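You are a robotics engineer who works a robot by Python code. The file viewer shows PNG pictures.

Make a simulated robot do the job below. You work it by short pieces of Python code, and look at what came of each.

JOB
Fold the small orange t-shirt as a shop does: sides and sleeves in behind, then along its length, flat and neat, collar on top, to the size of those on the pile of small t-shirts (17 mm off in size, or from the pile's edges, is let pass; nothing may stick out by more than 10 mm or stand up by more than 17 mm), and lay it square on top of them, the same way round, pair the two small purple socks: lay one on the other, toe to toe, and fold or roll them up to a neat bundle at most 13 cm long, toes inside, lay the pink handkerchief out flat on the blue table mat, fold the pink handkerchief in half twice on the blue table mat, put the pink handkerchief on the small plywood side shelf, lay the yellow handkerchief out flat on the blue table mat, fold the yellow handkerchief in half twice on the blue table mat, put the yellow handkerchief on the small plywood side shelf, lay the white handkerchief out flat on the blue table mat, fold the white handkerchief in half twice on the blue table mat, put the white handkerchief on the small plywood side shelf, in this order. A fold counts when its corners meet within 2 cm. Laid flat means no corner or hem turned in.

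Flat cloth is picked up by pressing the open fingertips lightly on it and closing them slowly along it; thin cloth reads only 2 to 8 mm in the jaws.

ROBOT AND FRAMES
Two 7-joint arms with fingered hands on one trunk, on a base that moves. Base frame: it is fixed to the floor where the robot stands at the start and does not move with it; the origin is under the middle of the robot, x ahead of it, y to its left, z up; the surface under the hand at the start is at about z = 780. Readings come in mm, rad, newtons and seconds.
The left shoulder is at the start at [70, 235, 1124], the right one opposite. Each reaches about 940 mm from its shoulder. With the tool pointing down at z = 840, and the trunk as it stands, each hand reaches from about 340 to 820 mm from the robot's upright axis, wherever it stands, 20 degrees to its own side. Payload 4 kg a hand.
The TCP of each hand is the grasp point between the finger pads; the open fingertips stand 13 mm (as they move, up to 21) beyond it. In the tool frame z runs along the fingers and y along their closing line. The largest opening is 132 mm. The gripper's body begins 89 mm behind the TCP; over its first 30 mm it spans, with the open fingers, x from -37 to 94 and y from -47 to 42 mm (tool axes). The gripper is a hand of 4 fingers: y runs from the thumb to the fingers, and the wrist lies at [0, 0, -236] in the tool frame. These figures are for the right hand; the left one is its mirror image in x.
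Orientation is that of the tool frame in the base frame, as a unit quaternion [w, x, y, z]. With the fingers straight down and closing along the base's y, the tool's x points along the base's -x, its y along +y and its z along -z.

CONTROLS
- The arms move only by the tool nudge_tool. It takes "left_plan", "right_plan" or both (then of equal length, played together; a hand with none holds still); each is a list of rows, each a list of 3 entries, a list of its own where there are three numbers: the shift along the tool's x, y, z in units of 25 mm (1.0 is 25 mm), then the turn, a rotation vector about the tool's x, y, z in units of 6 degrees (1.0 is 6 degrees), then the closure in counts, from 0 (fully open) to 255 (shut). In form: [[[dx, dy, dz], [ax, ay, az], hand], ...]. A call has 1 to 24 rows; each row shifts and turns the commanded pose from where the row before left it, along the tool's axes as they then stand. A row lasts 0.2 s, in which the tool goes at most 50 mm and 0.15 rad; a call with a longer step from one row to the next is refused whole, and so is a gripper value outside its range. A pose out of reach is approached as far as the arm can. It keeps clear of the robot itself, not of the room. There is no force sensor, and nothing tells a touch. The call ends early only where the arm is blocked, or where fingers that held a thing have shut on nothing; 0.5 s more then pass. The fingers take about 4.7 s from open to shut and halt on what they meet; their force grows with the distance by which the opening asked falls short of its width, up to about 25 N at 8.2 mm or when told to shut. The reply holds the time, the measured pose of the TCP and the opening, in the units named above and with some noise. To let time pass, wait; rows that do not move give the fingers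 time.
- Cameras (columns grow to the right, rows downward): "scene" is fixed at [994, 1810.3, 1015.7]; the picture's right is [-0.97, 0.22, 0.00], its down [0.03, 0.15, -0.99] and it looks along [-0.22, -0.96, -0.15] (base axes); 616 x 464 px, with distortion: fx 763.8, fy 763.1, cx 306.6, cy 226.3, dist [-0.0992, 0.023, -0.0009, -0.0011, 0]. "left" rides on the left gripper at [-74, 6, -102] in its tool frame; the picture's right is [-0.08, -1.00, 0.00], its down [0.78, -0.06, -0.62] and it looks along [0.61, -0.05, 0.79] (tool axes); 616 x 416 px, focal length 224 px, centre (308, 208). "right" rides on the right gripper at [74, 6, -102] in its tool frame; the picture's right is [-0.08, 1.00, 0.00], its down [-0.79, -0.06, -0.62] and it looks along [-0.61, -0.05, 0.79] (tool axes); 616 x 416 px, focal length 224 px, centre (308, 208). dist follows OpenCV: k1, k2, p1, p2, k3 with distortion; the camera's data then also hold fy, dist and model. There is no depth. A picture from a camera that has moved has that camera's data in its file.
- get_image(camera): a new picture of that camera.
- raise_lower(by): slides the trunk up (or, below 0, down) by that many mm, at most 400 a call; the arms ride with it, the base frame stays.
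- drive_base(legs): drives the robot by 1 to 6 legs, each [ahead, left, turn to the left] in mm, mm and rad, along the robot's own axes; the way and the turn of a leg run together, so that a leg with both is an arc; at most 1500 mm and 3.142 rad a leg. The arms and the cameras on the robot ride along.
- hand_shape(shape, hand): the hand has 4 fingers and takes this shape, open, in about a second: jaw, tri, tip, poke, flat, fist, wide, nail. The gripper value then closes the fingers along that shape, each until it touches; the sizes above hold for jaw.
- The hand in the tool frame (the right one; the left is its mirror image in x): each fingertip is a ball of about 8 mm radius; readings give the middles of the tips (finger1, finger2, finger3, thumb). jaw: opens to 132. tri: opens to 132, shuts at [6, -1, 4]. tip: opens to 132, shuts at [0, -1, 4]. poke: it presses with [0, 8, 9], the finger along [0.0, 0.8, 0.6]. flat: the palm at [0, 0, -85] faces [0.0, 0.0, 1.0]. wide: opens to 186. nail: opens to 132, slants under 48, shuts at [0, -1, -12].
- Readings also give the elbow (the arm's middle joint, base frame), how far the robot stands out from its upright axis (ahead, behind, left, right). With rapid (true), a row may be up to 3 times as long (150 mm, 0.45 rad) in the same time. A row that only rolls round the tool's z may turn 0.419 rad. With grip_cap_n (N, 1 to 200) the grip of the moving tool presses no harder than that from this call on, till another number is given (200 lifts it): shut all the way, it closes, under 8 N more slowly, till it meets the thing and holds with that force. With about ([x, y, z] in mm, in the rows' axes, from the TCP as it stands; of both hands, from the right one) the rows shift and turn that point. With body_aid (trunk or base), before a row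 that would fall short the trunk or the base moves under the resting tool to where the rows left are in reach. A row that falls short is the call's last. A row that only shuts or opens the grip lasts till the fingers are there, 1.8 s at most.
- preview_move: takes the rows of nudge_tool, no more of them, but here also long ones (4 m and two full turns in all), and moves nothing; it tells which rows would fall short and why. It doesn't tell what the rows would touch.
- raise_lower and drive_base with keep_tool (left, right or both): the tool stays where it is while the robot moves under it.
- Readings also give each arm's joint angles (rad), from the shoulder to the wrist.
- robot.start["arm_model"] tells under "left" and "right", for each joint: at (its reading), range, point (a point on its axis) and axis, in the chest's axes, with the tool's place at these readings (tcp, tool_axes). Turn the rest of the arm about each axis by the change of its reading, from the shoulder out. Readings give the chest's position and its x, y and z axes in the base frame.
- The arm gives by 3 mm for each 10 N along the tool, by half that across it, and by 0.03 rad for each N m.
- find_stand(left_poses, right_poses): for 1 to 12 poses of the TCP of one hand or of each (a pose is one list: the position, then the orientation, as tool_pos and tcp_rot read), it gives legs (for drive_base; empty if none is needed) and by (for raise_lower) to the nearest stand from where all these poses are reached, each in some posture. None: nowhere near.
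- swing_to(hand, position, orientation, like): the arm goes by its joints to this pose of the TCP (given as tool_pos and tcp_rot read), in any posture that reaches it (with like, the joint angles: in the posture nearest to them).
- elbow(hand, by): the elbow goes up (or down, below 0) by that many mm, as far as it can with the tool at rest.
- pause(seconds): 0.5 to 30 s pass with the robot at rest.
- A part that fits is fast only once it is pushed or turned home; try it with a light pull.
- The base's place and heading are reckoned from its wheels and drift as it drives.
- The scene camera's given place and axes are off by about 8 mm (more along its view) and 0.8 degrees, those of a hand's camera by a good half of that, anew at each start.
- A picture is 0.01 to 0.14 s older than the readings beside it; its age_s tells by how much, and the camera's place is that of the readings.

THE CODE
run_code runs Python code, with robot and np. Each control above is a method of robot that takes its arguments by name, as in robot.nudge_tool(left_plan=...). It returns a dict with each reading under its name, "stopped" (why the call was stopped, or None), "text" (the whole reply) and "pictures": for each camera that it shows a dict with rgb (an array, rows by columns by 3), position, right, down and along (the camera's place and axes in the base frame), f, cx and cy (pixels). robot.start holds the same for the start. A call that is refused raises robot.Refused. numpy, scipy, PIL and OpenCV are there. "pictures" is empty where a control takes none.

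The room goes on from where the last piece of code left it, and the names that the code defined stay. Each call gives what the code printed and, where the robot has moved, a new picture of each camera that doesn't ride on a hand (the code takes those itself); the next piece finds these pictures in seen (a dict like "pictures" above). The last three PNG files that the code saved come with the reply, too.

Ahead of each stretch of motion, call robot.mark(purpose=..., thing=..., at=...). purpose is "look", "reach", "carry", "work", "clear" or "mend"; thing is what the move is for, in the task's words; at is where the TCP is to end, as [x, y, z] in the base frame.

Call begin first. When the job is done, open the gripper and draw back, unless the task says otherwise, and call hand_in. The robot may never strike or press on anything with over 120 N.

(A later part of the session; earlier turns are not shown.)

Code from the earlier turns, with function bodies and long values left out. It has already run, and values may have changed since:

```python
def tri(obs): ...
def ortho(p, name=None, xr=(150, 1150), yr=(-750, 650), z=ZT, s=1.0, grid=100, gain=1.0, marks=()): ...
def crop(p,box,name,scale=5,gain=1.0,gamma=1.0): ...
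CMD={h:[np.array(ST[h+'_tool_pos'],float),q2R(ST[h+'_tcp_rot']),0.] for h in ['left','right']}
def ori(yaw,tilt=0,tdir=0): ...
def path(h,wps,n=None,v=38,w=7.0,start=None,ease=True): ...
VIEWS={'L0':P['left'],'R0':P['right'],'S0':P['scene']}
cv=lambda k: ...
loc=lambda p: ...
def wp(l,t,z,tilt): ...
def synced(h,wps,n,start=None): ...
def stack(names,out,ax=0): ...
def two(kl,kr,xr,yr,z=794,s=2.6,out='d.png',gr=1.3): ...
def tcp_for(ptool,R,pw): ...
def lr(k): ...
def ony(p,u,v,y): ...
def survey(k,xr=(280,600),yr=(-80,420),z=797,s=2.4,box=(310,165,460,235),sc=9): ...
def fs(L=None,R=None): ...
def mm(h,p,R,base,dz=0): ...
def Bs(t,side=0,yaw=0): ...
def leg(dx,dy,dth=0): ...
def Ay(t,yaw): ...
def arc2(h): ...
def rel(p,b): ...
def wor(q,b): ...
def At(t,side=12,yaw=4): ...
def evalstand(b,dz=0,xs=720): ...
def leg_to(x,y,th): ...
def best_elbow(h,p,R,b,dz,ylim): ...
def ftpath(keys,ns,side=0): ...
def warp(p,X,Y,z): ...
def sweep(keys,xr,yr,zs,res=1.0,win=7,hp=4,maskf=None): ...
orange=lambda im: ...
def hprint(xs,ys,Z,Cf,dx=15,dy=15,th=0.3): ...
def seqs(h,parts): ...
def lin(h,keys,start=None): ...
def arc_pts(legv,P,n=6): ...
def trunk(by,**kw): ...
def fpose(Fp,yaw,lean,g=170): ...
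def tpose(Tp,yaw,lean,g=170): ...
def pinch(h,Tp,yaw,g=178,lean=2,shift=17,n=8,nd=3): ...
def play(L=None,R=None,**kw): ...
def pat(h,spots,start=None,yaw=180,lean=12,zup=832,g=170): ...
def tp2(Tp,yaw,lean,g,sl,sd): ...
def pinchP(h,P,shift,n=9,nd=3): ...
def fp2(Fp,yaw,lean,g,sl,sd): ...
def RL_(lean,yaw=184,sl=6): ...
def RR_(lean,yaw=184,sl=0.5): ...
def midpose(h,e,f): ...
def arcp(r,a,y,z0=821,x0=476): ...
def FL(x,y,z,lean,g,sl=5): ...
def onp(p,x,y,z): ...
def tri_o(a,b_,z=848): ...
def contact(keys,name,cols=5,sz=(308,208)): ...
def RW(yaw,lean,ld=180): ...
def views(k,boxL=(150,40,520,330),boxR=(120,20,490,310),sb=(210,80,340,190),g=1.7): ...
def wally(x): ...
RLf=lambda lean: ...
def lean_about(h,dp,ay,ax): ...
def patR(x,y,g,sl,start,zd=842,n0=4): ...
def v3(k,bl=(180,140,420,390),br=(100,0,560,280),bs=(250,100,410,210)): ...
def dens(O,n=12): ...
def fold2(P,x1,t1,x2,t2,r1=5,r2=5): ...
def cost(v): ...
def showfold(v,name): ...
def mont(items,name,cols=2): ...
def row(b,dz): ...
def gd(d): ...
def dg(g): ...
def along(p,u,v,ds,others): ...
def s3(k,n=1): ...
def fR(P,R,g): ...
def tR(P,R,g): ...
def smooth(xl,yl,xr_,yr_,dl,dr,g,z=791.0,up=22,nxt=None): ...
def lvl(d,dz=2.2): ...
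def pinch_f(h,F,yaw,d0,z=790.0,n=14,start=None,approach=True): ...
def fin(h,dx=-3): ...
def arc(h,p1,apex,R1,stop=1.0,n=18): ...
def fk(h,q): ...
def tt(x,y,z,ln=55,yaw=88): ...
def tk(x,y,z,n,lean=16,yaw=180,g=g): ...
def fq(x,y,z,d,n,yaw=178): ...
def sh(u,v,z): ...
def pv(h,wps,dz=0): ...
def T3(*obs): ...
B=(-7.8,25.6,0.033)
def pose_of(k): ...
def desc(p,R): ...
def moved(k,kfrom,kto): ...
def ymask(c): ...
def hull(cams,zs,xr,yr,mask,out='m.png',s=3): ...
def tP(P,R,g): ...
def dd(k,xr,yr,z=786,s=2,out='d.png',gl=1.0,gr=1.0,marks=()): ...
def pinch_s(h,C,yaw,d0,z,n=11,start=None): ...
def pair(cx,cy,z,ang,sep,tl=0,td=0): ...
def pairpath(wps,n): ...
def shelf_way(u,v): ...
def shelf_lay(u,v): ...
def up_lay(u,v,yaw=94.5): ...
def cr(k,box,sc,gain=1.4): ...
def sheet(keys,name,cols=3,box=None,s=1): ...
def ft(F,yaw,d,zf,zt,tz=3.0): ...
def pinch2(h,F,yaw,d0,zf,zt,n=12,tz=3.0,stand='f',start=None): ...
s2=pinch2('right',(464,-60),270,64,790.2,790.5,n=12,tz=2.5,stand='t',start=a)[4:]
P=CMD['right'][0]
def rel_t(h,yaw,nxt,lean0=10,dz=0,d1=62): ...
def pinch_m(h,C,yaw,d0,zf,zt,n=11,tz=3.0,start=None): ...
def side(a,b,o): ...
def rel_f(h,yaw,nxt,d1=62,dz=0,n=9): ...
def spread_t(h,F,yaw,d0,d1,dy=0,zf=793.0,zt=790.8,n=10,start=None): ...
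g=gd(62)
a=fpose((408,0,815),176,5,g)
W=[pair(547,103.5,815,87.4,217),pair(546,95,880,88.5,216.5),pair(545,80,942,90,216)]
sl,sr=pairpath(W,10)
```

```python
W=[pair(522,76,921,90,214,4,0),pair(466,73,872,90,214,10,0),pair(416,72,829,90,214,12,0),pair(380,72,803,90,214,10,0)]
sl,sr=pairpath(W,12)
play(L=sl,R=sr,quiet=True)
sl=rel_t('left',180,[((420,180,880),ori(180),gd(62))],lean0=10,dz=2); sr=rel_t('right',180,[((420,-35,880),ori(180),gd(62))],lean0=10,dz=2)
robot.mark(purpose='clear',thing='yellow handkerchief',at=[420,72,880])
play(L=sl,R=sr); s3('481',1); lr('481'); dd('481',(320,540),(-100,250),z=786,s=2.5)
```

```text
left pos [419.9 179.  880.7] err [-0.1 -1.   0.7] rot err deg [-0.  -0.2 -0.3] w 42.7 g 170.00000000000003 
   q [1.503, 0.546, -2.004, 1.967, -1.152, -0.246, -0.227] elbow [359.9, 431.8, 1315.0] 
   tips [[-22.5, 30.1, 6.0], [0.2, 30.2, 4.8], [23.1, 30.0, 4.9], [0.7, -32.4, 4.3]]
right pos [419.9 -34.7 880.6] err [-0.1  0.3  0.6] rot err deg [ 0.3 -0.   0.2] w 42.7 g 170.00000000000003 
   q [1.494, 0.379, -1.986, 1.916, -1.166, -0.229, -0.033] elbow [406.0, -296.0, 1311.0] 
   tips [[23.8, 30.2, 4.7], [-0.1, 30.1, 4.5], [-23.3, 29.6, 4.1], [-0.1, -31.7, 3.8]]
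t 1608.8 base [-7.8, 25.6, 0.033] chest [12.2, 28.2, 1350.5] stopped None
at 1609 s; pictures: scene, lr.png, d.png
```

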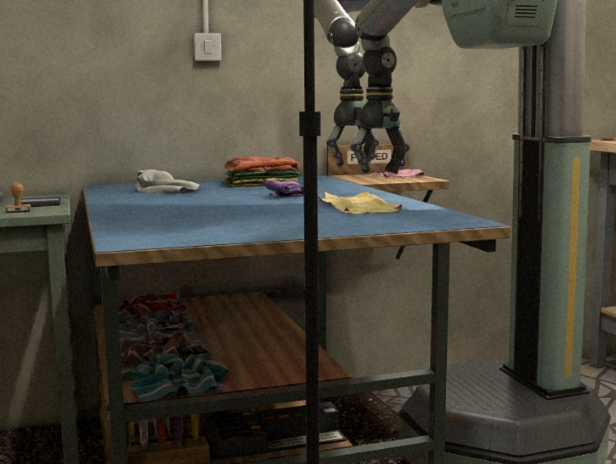

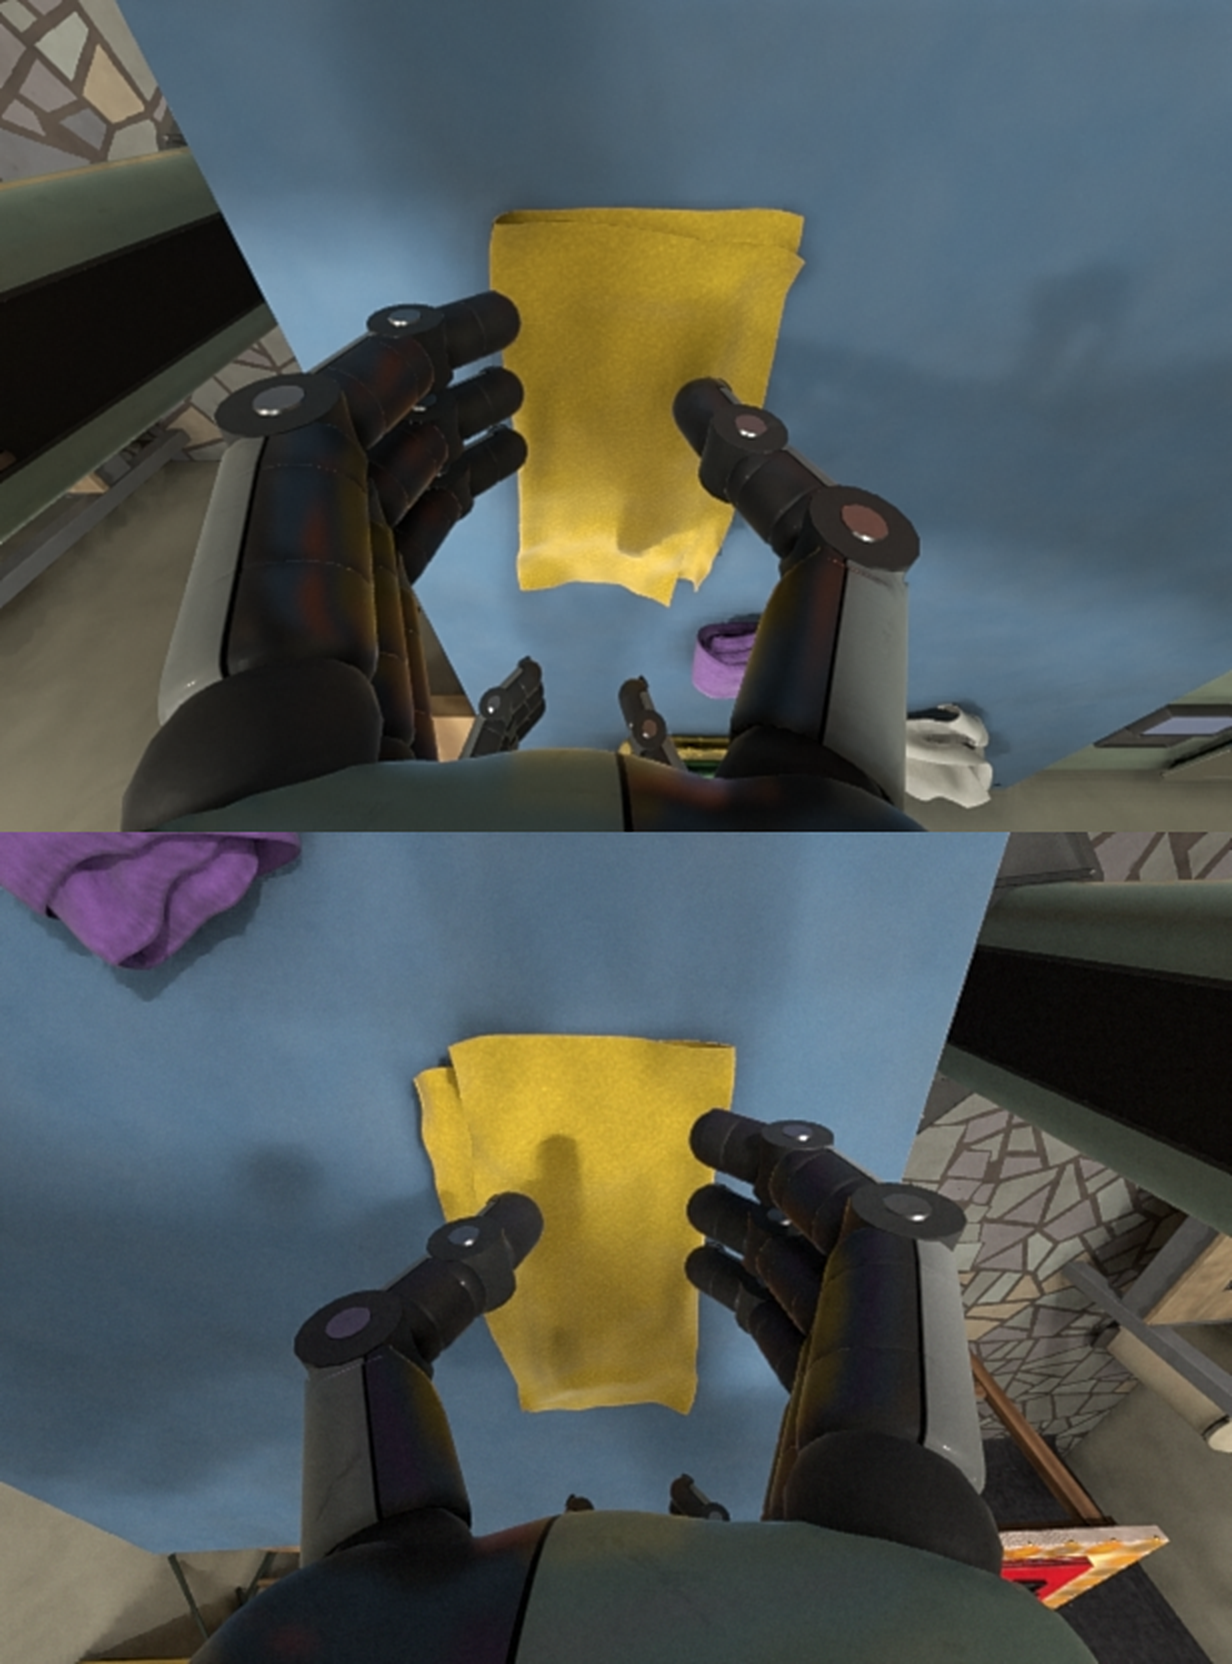

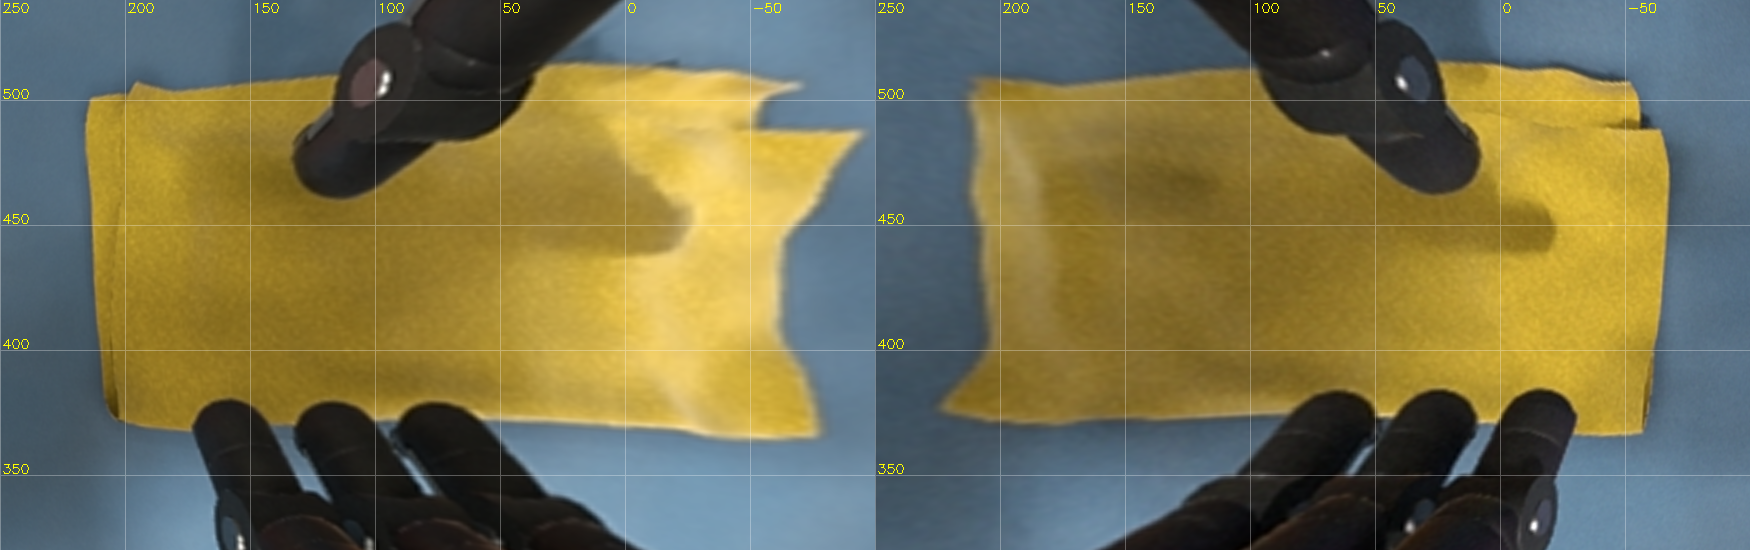

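```python
print(tri([(cv('R481'),225,107),(cv('L481'),334,302)]),tri([(cv('R481'),207,124),(cv('L481'),348,295)]))
g=gd(62); out=[]
for h,p0,p1,nx in (('left',(472,165),(469,181),(440,200,880)),('right',(462,-28),(479,-15),(440,-40,875))):
    a=fpose((*p0,815),180,5,g)
    keys=[fpose((*p0,798),180,5,g)+(2,),fpose((*p0,791.8),180,5,g)+(2,),fpose((*p1,791.8),180,5,g)+(5,),fpose((*p1,812),180,5,g)+(2,)]
    s=path(h,[a],n=6)+lin(h,keys,start=a)
    s+=path(h,[(nx,ori(180),g)],n=6,start=keys[-1][:3]); out.append(s)
robot.mark(purpose='work',thing='yellow handkerchief',at=[475,83,797])
play(L=out[0],R=out[1]); s3('482',1); lr('482'); dd('482',(320,540),(-100,250),z=786,s=2.5)
```

```text
(array([482.3, -67. , 799.8]), [array([-0.1,  0. ]), array([-0.1, -0. ])]) (array([502.7, -53.6, 795.3]), [array([ 0.2, -0. ]), array([0.1, 0. ])])
left pos [439.9 199.7 880.9] err [-0.1 -0.3  0.9] rot err deg [ 0.1  0.1 -0.2] w 43.0 g 170.00000000000003 
   q [1.529, 0.579, -2.028, 1.913, -1.126, -0.201, -0.311] elbow [354.9, 442.0, 1324.0] 
   tips [[-23.1, 29.4, 4.4], [0.2, 30.2, 4.8], [23.1, 30.0, 4.9], [0.7, -32.4, 4.3]]
right pos [440.5 -40.4 875.4] err [ 0.5 -0.4  0.4] rot err deg [ 0.2 -0.2  0.2] w 43.0 g 170.00000000000003 
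   q [1.489, 0.384, -1.988, 1.848, -1.152, -0.209, -0.098] elbow [405.1, -298.0, 1310.0] 
   tips [[23.8, 30.2, 4.7], [-0.1, 30.1, 4.5], [-23.3, 29.6, 4.1], [-0.1, -31.7, 3.8]]
t 1613.9 base [-7.8, 25.6, 0.033] chest [12.3, 27.8, 1351.4] stopped None
at 1614 s; pictures: scene, lr.png, d.png
```

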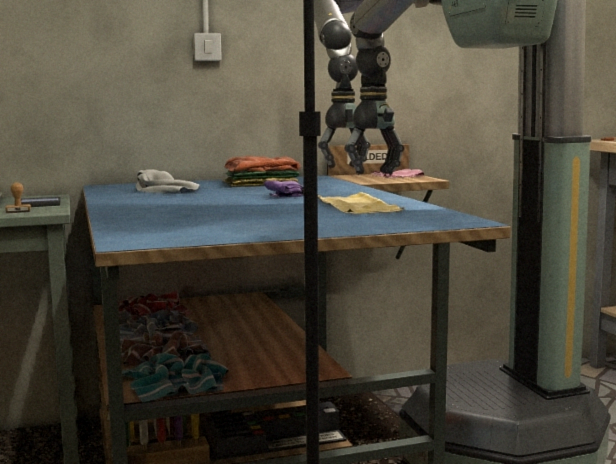

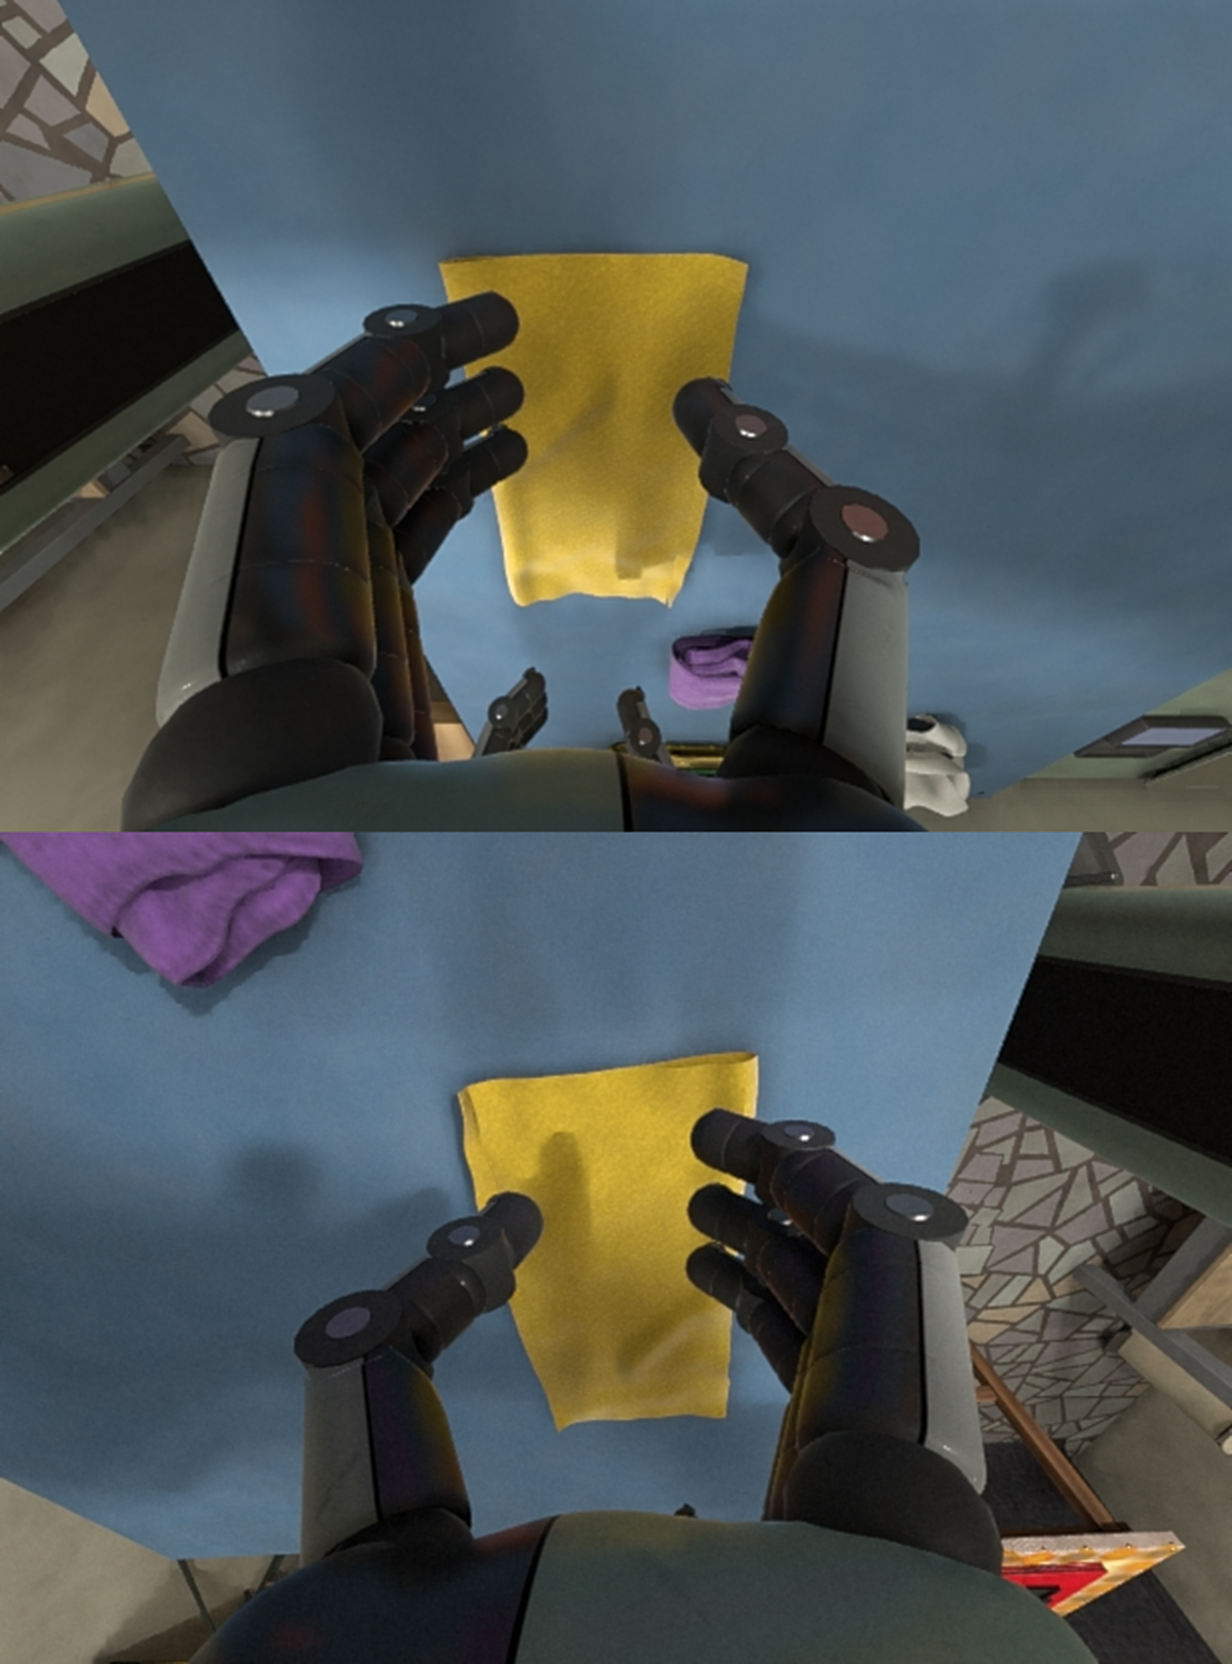

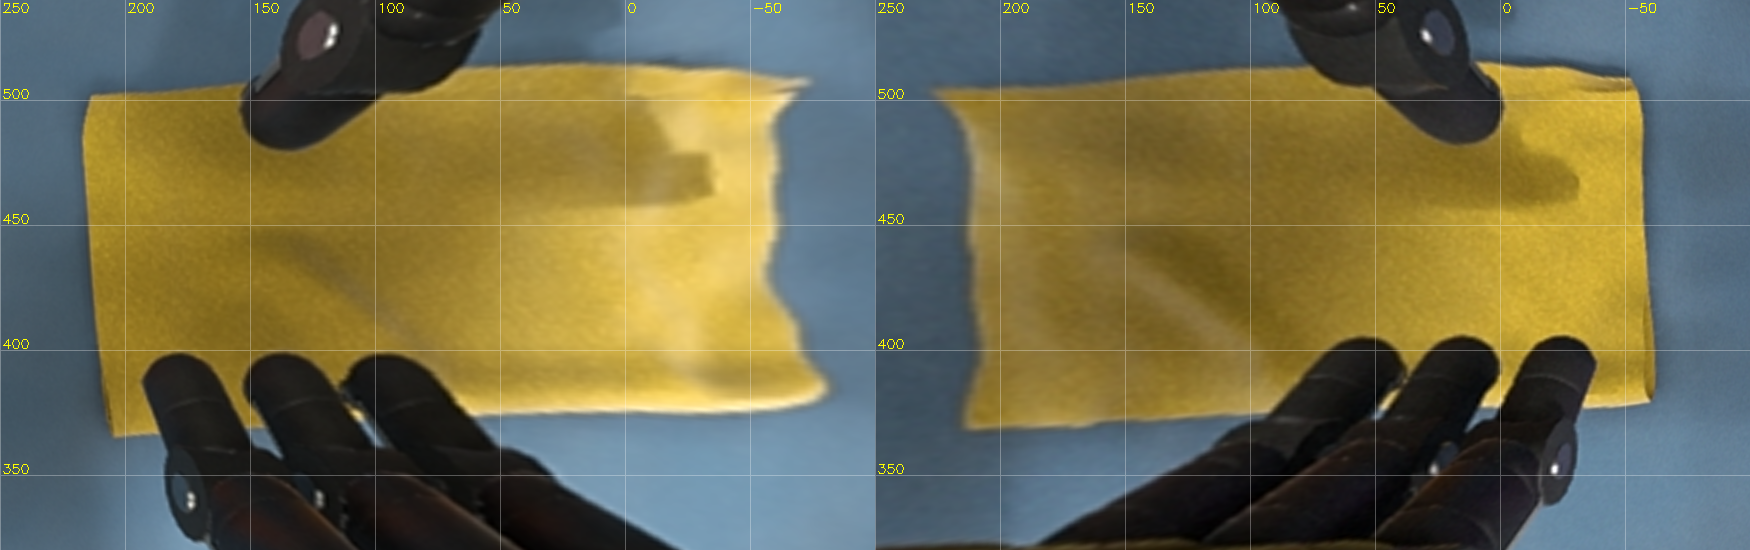

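```python
print(pose_of('R446')[0],pose_of('R447')[0],desc(pose_of('R447')[1]))
g=gd(66)
a=ft((439,-11),92.5,66,791.2+16,789.6+16,2.8)
sr=path('right',[((440,-44,850),ori(130),g),a],n=13)
sl=path('left',[((430,380,960),ori(180,14,270),gd(62))],n=9)
s2=pinch2('right',(439,-11),92.5,66,791.2,789.6,n=12,tz=2.8,start=a)[4:]
robot.mark(purpose='reach',thing='yellow handkerchief',at=[439,-20,795])
play(L=sl,R=sr,quiet=True); play(R=s2,grip_cap_n=12)
P=CMD['right'][0]
sr=path('right',[(P+[0,4,16],ori(92.5),255),(P+[-1,22,42],ori(92.5,2,272.5),255)],n=5)
robot.mark(purpose='work',thing='yellow handkerchief',at=[433,165,808])
play(R=sr); s3('483',1); lr('483')
```

```text
Traceback (most recent call last):
  File "code602", line 1, in <module>
    print(pose_of('R446')[0],pose_of('R447')[0],desc(pose_of('R447')[1]))
                                                ~~~~^^^^^^^^^^^^^^^^^^^^
TypeError: desc() missing 1 required positional argument: 'R'
at 1614 s; pictures: none, as the robot has not moved
```

```python
print(pose_of('R446')[0],pose_of('R447')[0])
g=gd(66)
a=ft((439,-11),92.5,66,791.2+16,789.6+16,2.8)
sr=path('right',[((440,-44,850),ori(130),g),a],n=13)
sl=path('left',[((430,380,960),ori(180,14,270),gd(62))],n=9)
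s2=pinch2('right',(439,-11),92.5,66,791.2,789.6,n=12,tz=2.8,start=a)[4:]
robot.mark(purpose='reach',thing='yellow handkerchief',at=[439,-20,795])
play(L=sl,R=sr,quiet=True); play(R=s2,grip_cap_n=12)
P=CMD['right'][0]
sr=path('right',[(P+[0,4,16],ori(92.5),255),(P+[-1,22,42],ori(92.5,2,272.5),255)],n=5)
robot.mark(purpose='work',thing='yellow handkerchief',at=[433,165,808])
play(R=sr); s3('483',1); lr('483')
```

```text
[416.5 135.7 821.3] [417.  162.6 807. ]
right pos [439.8 -19.4 796.4] err [0.4 0.5 1.5] rot err deg [ 0.1 -0.3 -0.2] w 3.8 g 255.0 
   q [1.169, 0.466, -1.813, 1.679, -1.026, -0.354, 1.114] elbow [371.0, -323.8, 1217.1] 
   tips [[23.2, 5.1, 3.4], [0.4, 11.8, 4.8], [-22.9, 5.6, 2.6], [0.0, -5.3, 0.7]]
t 1621.2 base [-7.8, 25.6, 0.033] chest [11.2, 29.2, 1351.2] stopped None
right pos [438.1   3.2 837.5] err [-0.3  1.1  0.6] rot err deg [-0.2 -0.3 -0.2] w 3.8 g 255 
   q [1.307, 0.251, -1.866, 1.656, -1.265, -0.309, 1.4] elbow [403.0, -252.1, 1252.0] 
   tips [[23.1, 4.3, 3.3], [0.7, 11.5, 5.0], [-22.2, 3.8, 2.1], [0.0, -5.3, 0.7]]
t 1622.7 base [-7.8, 25.6, 0.033] chest [11.7, 29.9, 1351.0] stopped None
at 1623 s; pictures: scene, lr.png
```

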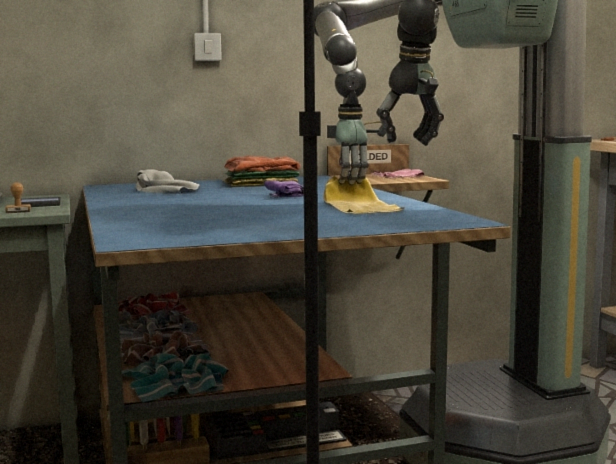

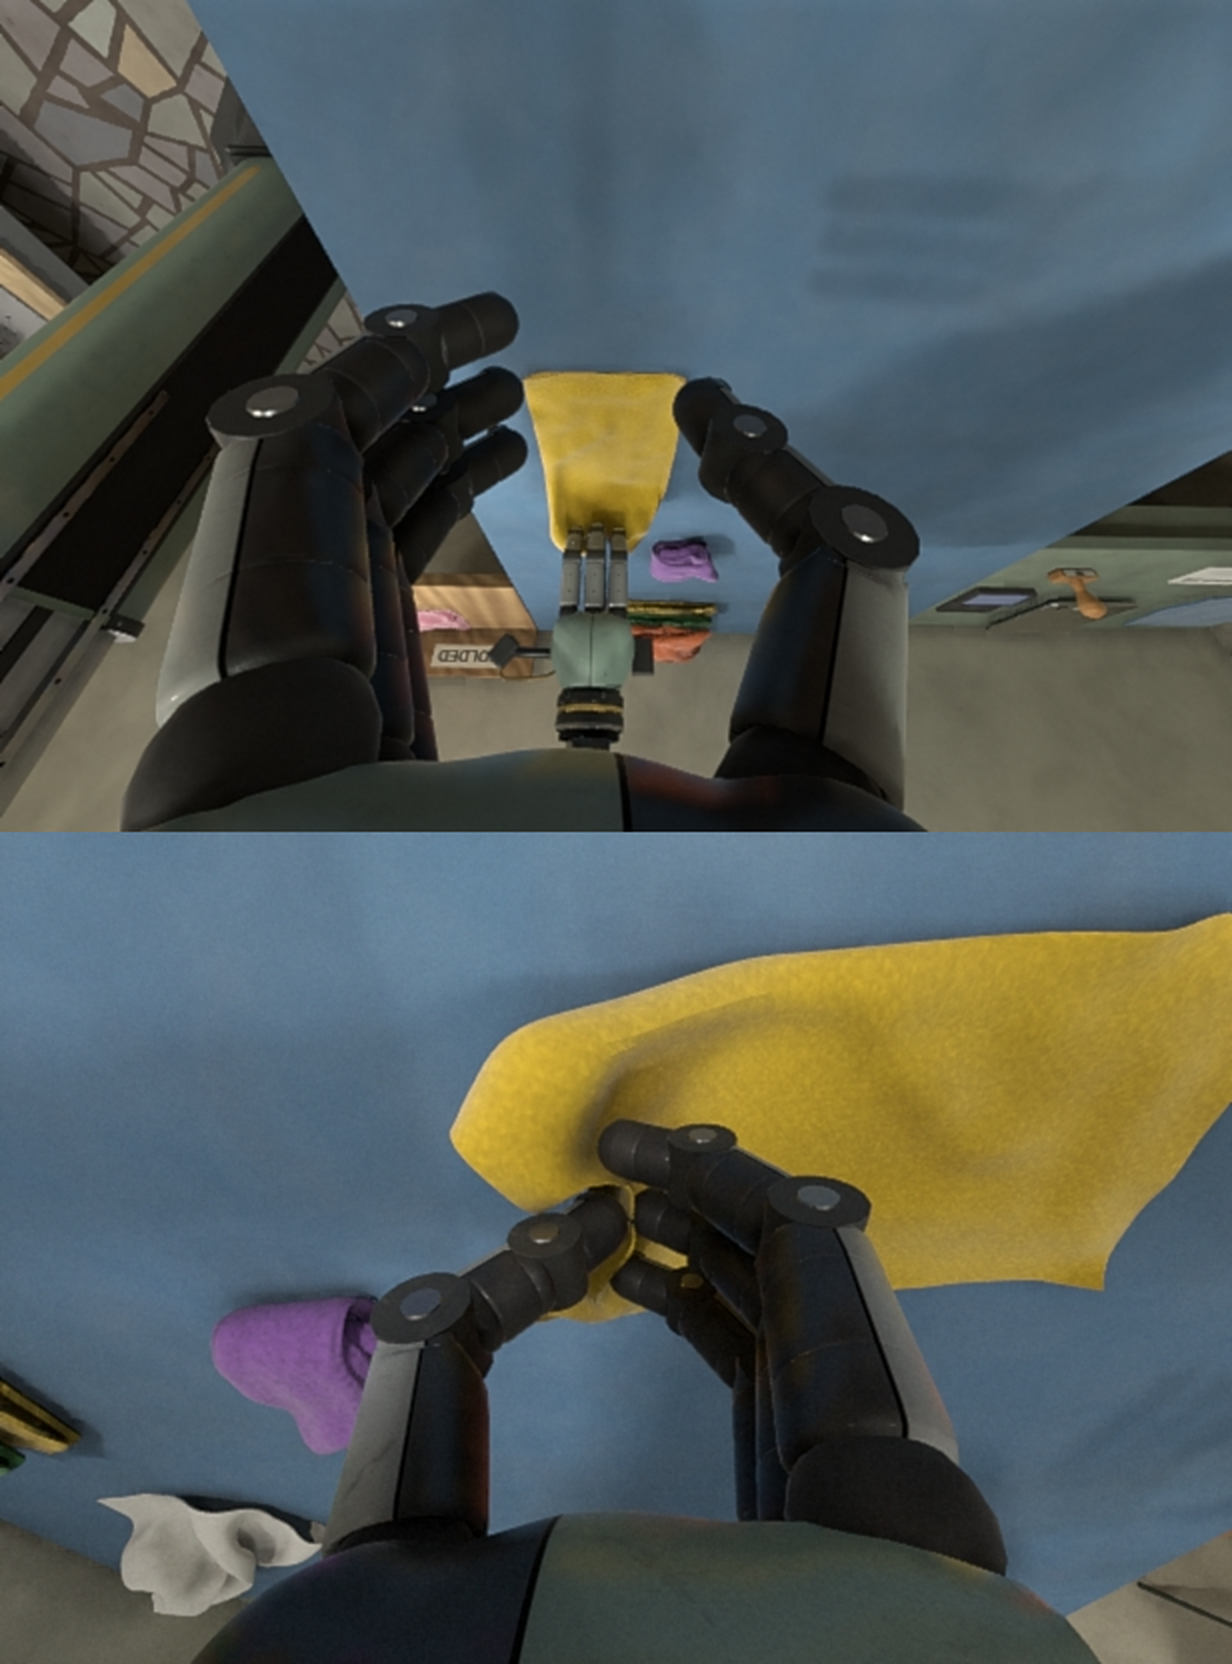

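```python
wps=[((437,42,862),ori(92.5,5,272.5),255),((435,92,858),ori(92.5,8,272.5),255),((433,140,823),ori(92.5,10,272.5),255)]
print(pv('right',wps+[((432,170,808),ori(92.5,10,272.5),255)]))
sr=path('right',wps,n=10)
play(R=sr); s3('484',1); lr('484'); dd('484',(330,540),(20,250),z=787,s=3)
```

```text
right hand would fall short: row 4 (row 4: the arm would meet the robot's body; short by 7.0 mm and 0.0 rad; the last pose is in reach with the trunk moved by -50.0 mm; with body_aid the robot looks for a place from which the rows
right pos [433.3 141.6 824.5] err [0.3 1.6 1.5] rot err deg [ 0.  -0.1  0.2] w 3.8 g 255 
   q [1.351, -0.333, -2.065, 1.105, -1.274, -0.035, 1.48] elbow [375.2, -55.8, 1266.0] 
   tips [[23.1, 4.3, 3.3], [0.7, 11.5, 5.0], [-22.2, 3.8, 2.1], [0.0, -5.3, 0.7]]
t 1625.0 base [-7.8, 25.6, 0.033] chest [11.5, 31.0, 1350.7] stopped None
at 1625 s; pictures: scene, lr.png, d.png
```

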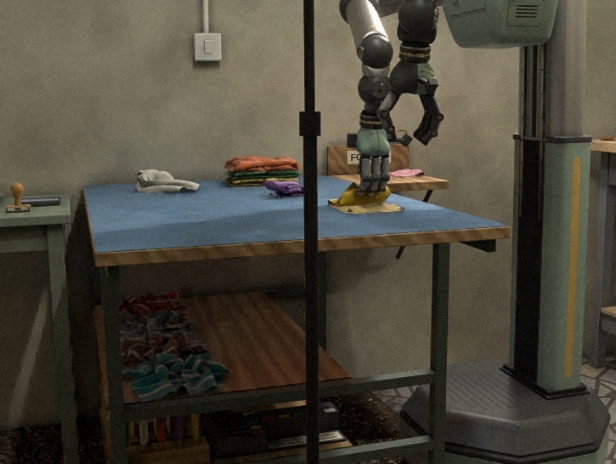

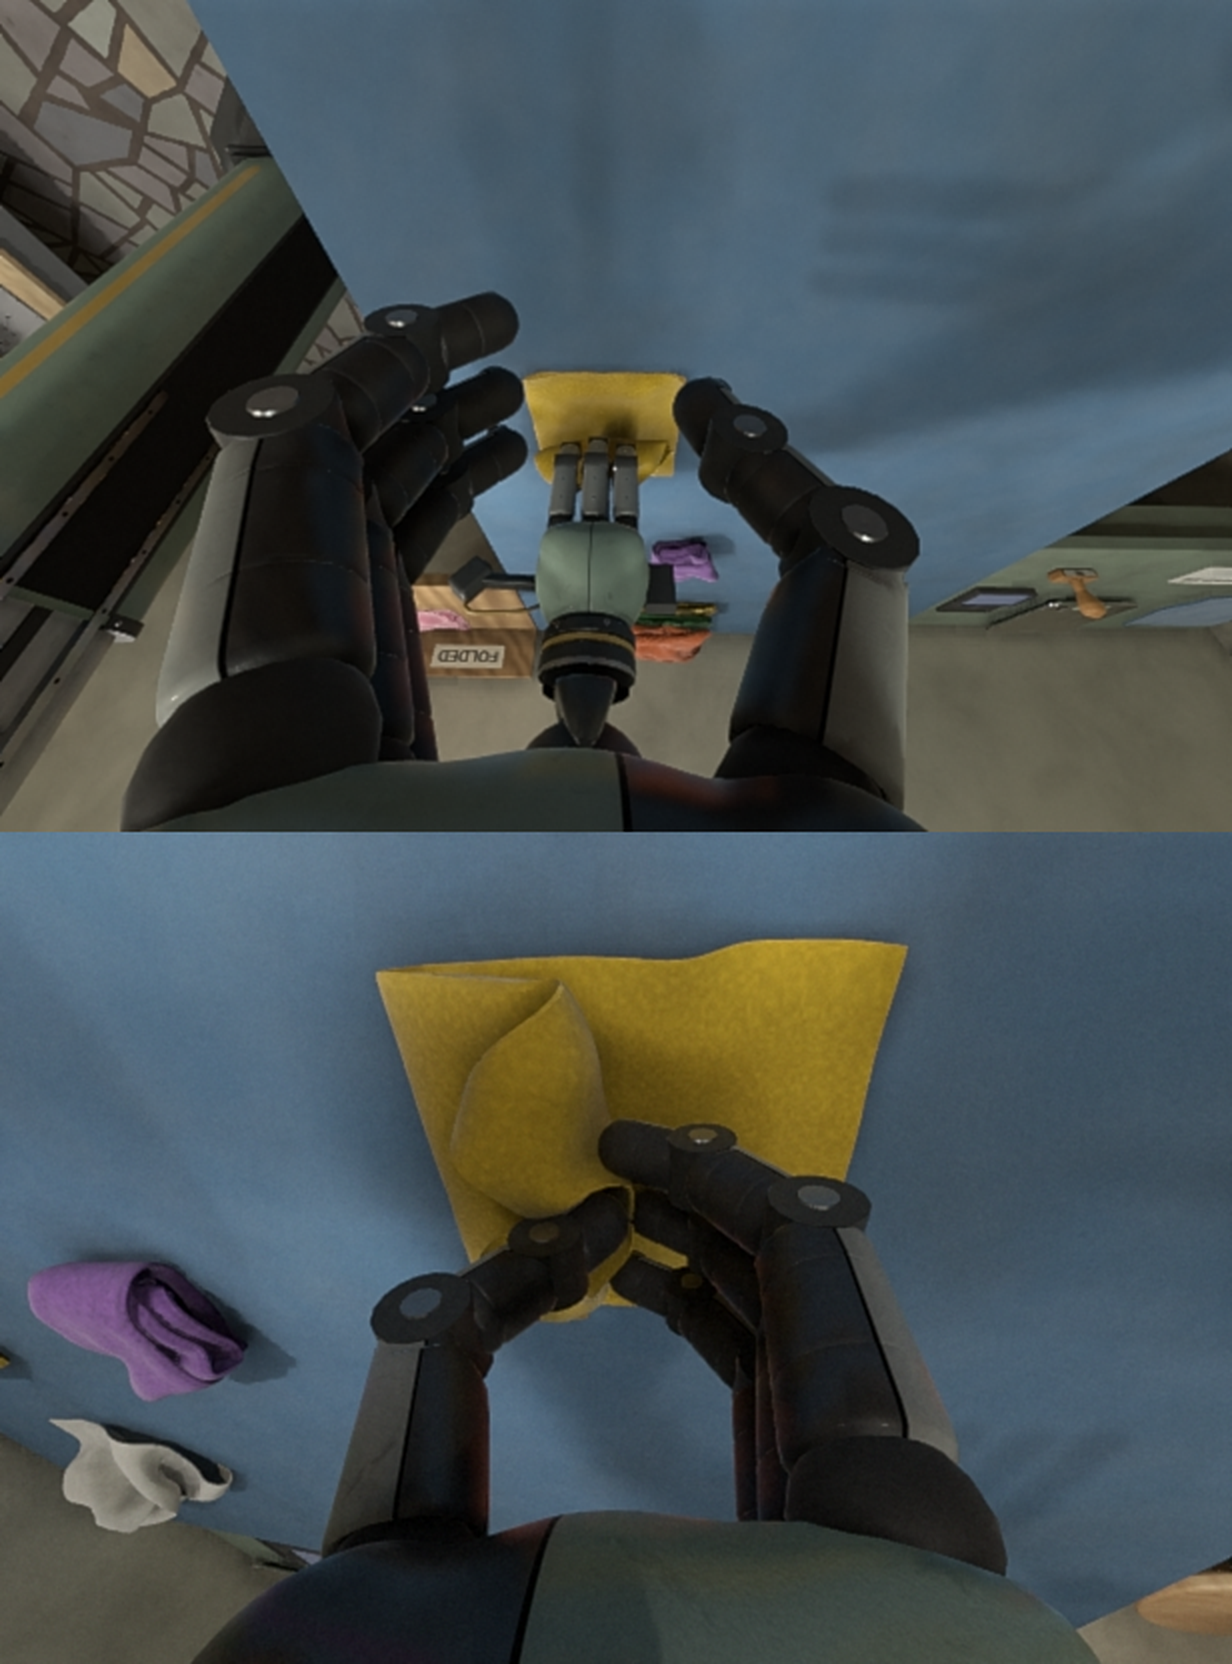

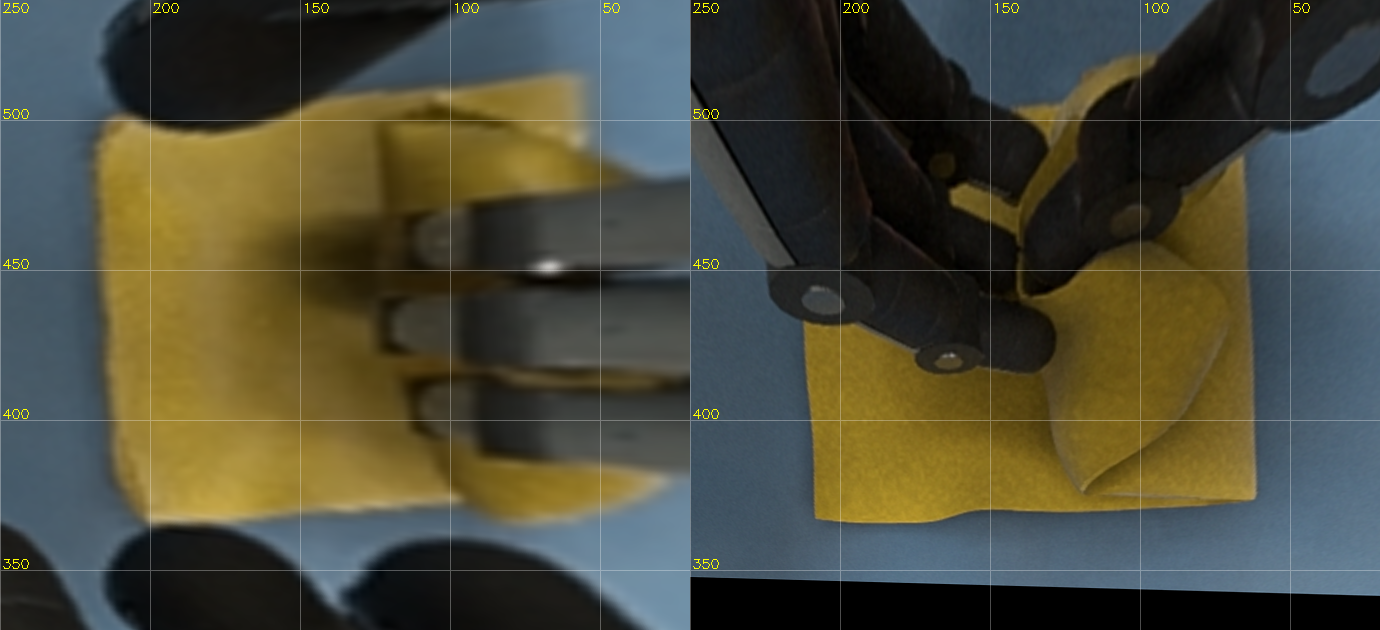

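```python
wps=[((432.5,157,813),ori(92.5,8,272.5),255),((432,166,808),ori(92.5,7,272.5),255)]
print(pv('right',wps))
sr=path('right',wps,n=5)
play(R=sr); s3('485',1)
ortho(cv('R485'),'a.png',z=787,xr=(330,540),yr=(20,250),s=3,grid=50); ortho(cv('R447'),'b.png',z=787,xr=(315,525),yr=(20,250),s=3,grid=50); side('a.png','b.png','a.png')
```

```text
every row is in reach
right pos [432.8 167.8 809.2] err [0.8 1.8 1.2] rot err deg [-0.1 -0.2  0. ] w 3.8 g 255 
   q [1.307, -0.377, -2.075, 1.009, -1.218, -0.035, 1.442] elbow [364.2, -43.0, 1254.1] 
   tips [[23.1, 4.3, 3.3], [0.7, 11.5, 5.0], [-22.2, 3.8, 2.1], [0.0, -5.3, 0.7]]
t 1626.6 base [-7.8, 25.6, 0.033] chest [11.5, 31.0, 1350.7] stopped None
at 1627 s; pictures: scene, a.png
```

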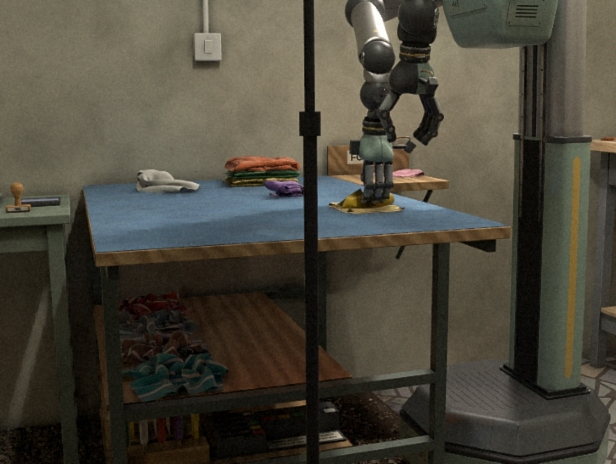

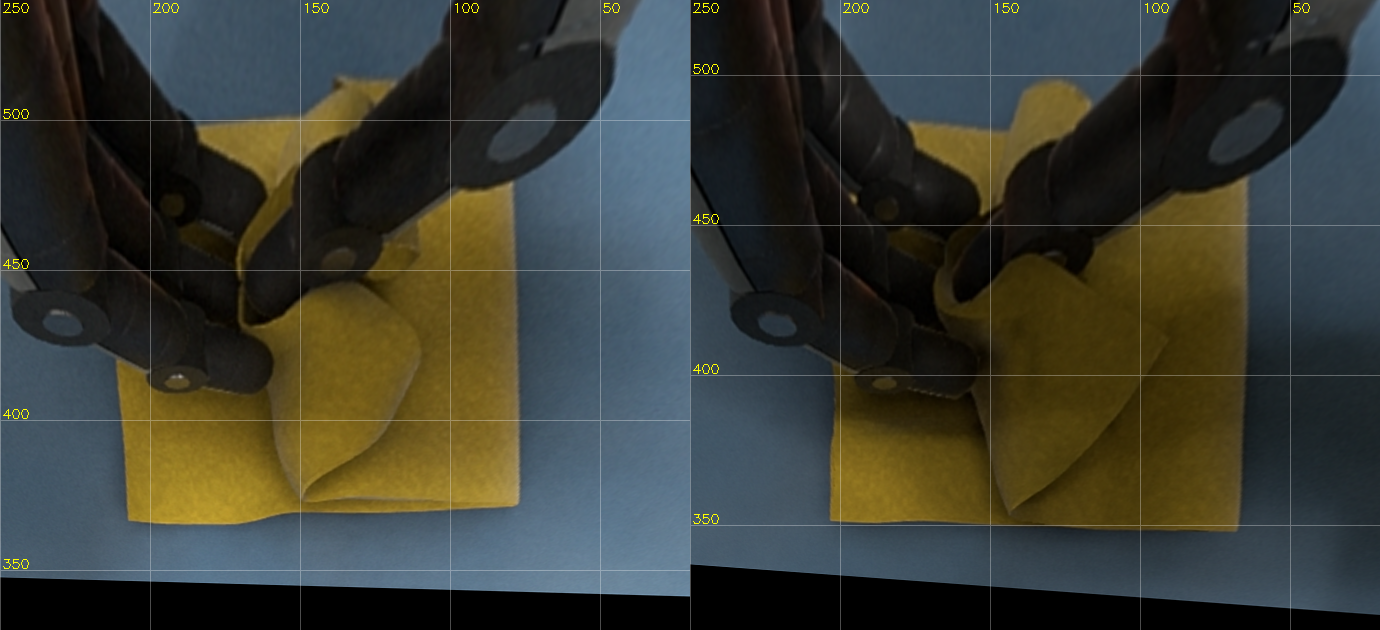

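```python
P,R,_=CMD['right']; T=P+R.apply([0,-9.7,3.5]); print(T)
keys=[tP(T,ori(92.5,4,272.5),gd(30))+(3,),tP(T,ori(92.5,0,272.5),gd(50))+(4,),tP(T+[0,0,2],ori(92.5,2,92.5),gd(66))+(3,),tP(T+[0,-2,45],ori(92.5,2,92.5),gd(66))+(5,)]
s=lin('right',keys)
s+=path('right',[((436,120,865),ori(92),gd(66)),((438,90,850),ori(92),gd(66))],n=6,start=keys[-1][:3])
robot.mark(purpose='clear',thing='yellow handkerchief',at=[438,90,850])
play(R=s); s3('486',2); lr('486'); dd('486',(330,540),(20,250),z=787,s=3)
```

```text
[432.4 156.  805.7]
right pos [438.1  90.1 850.4] err [0.1 0.1 0.4] rot err deg [ 0.3 -0.1  0.2] w 47.6 g 162.27272727272728 
   q [1.412, 0.017, -1.965, 1.525, -1.161, -0.155, 1.504] elbow [411.9, -172.1, 1283.0] 
   tips [[22.5, 32.4, 4.7], [0.2, 32.0, 5.2], [-23.0, 31.8, 4.7], [-0.4, -34.4, 4.0]]
t 1632.1 base [-7.8, 25.6, 0.033] chest [11.7, 30.1, 1350.9] stopped None
at 1632 s; pictures: scene, lr.png, d.png
```

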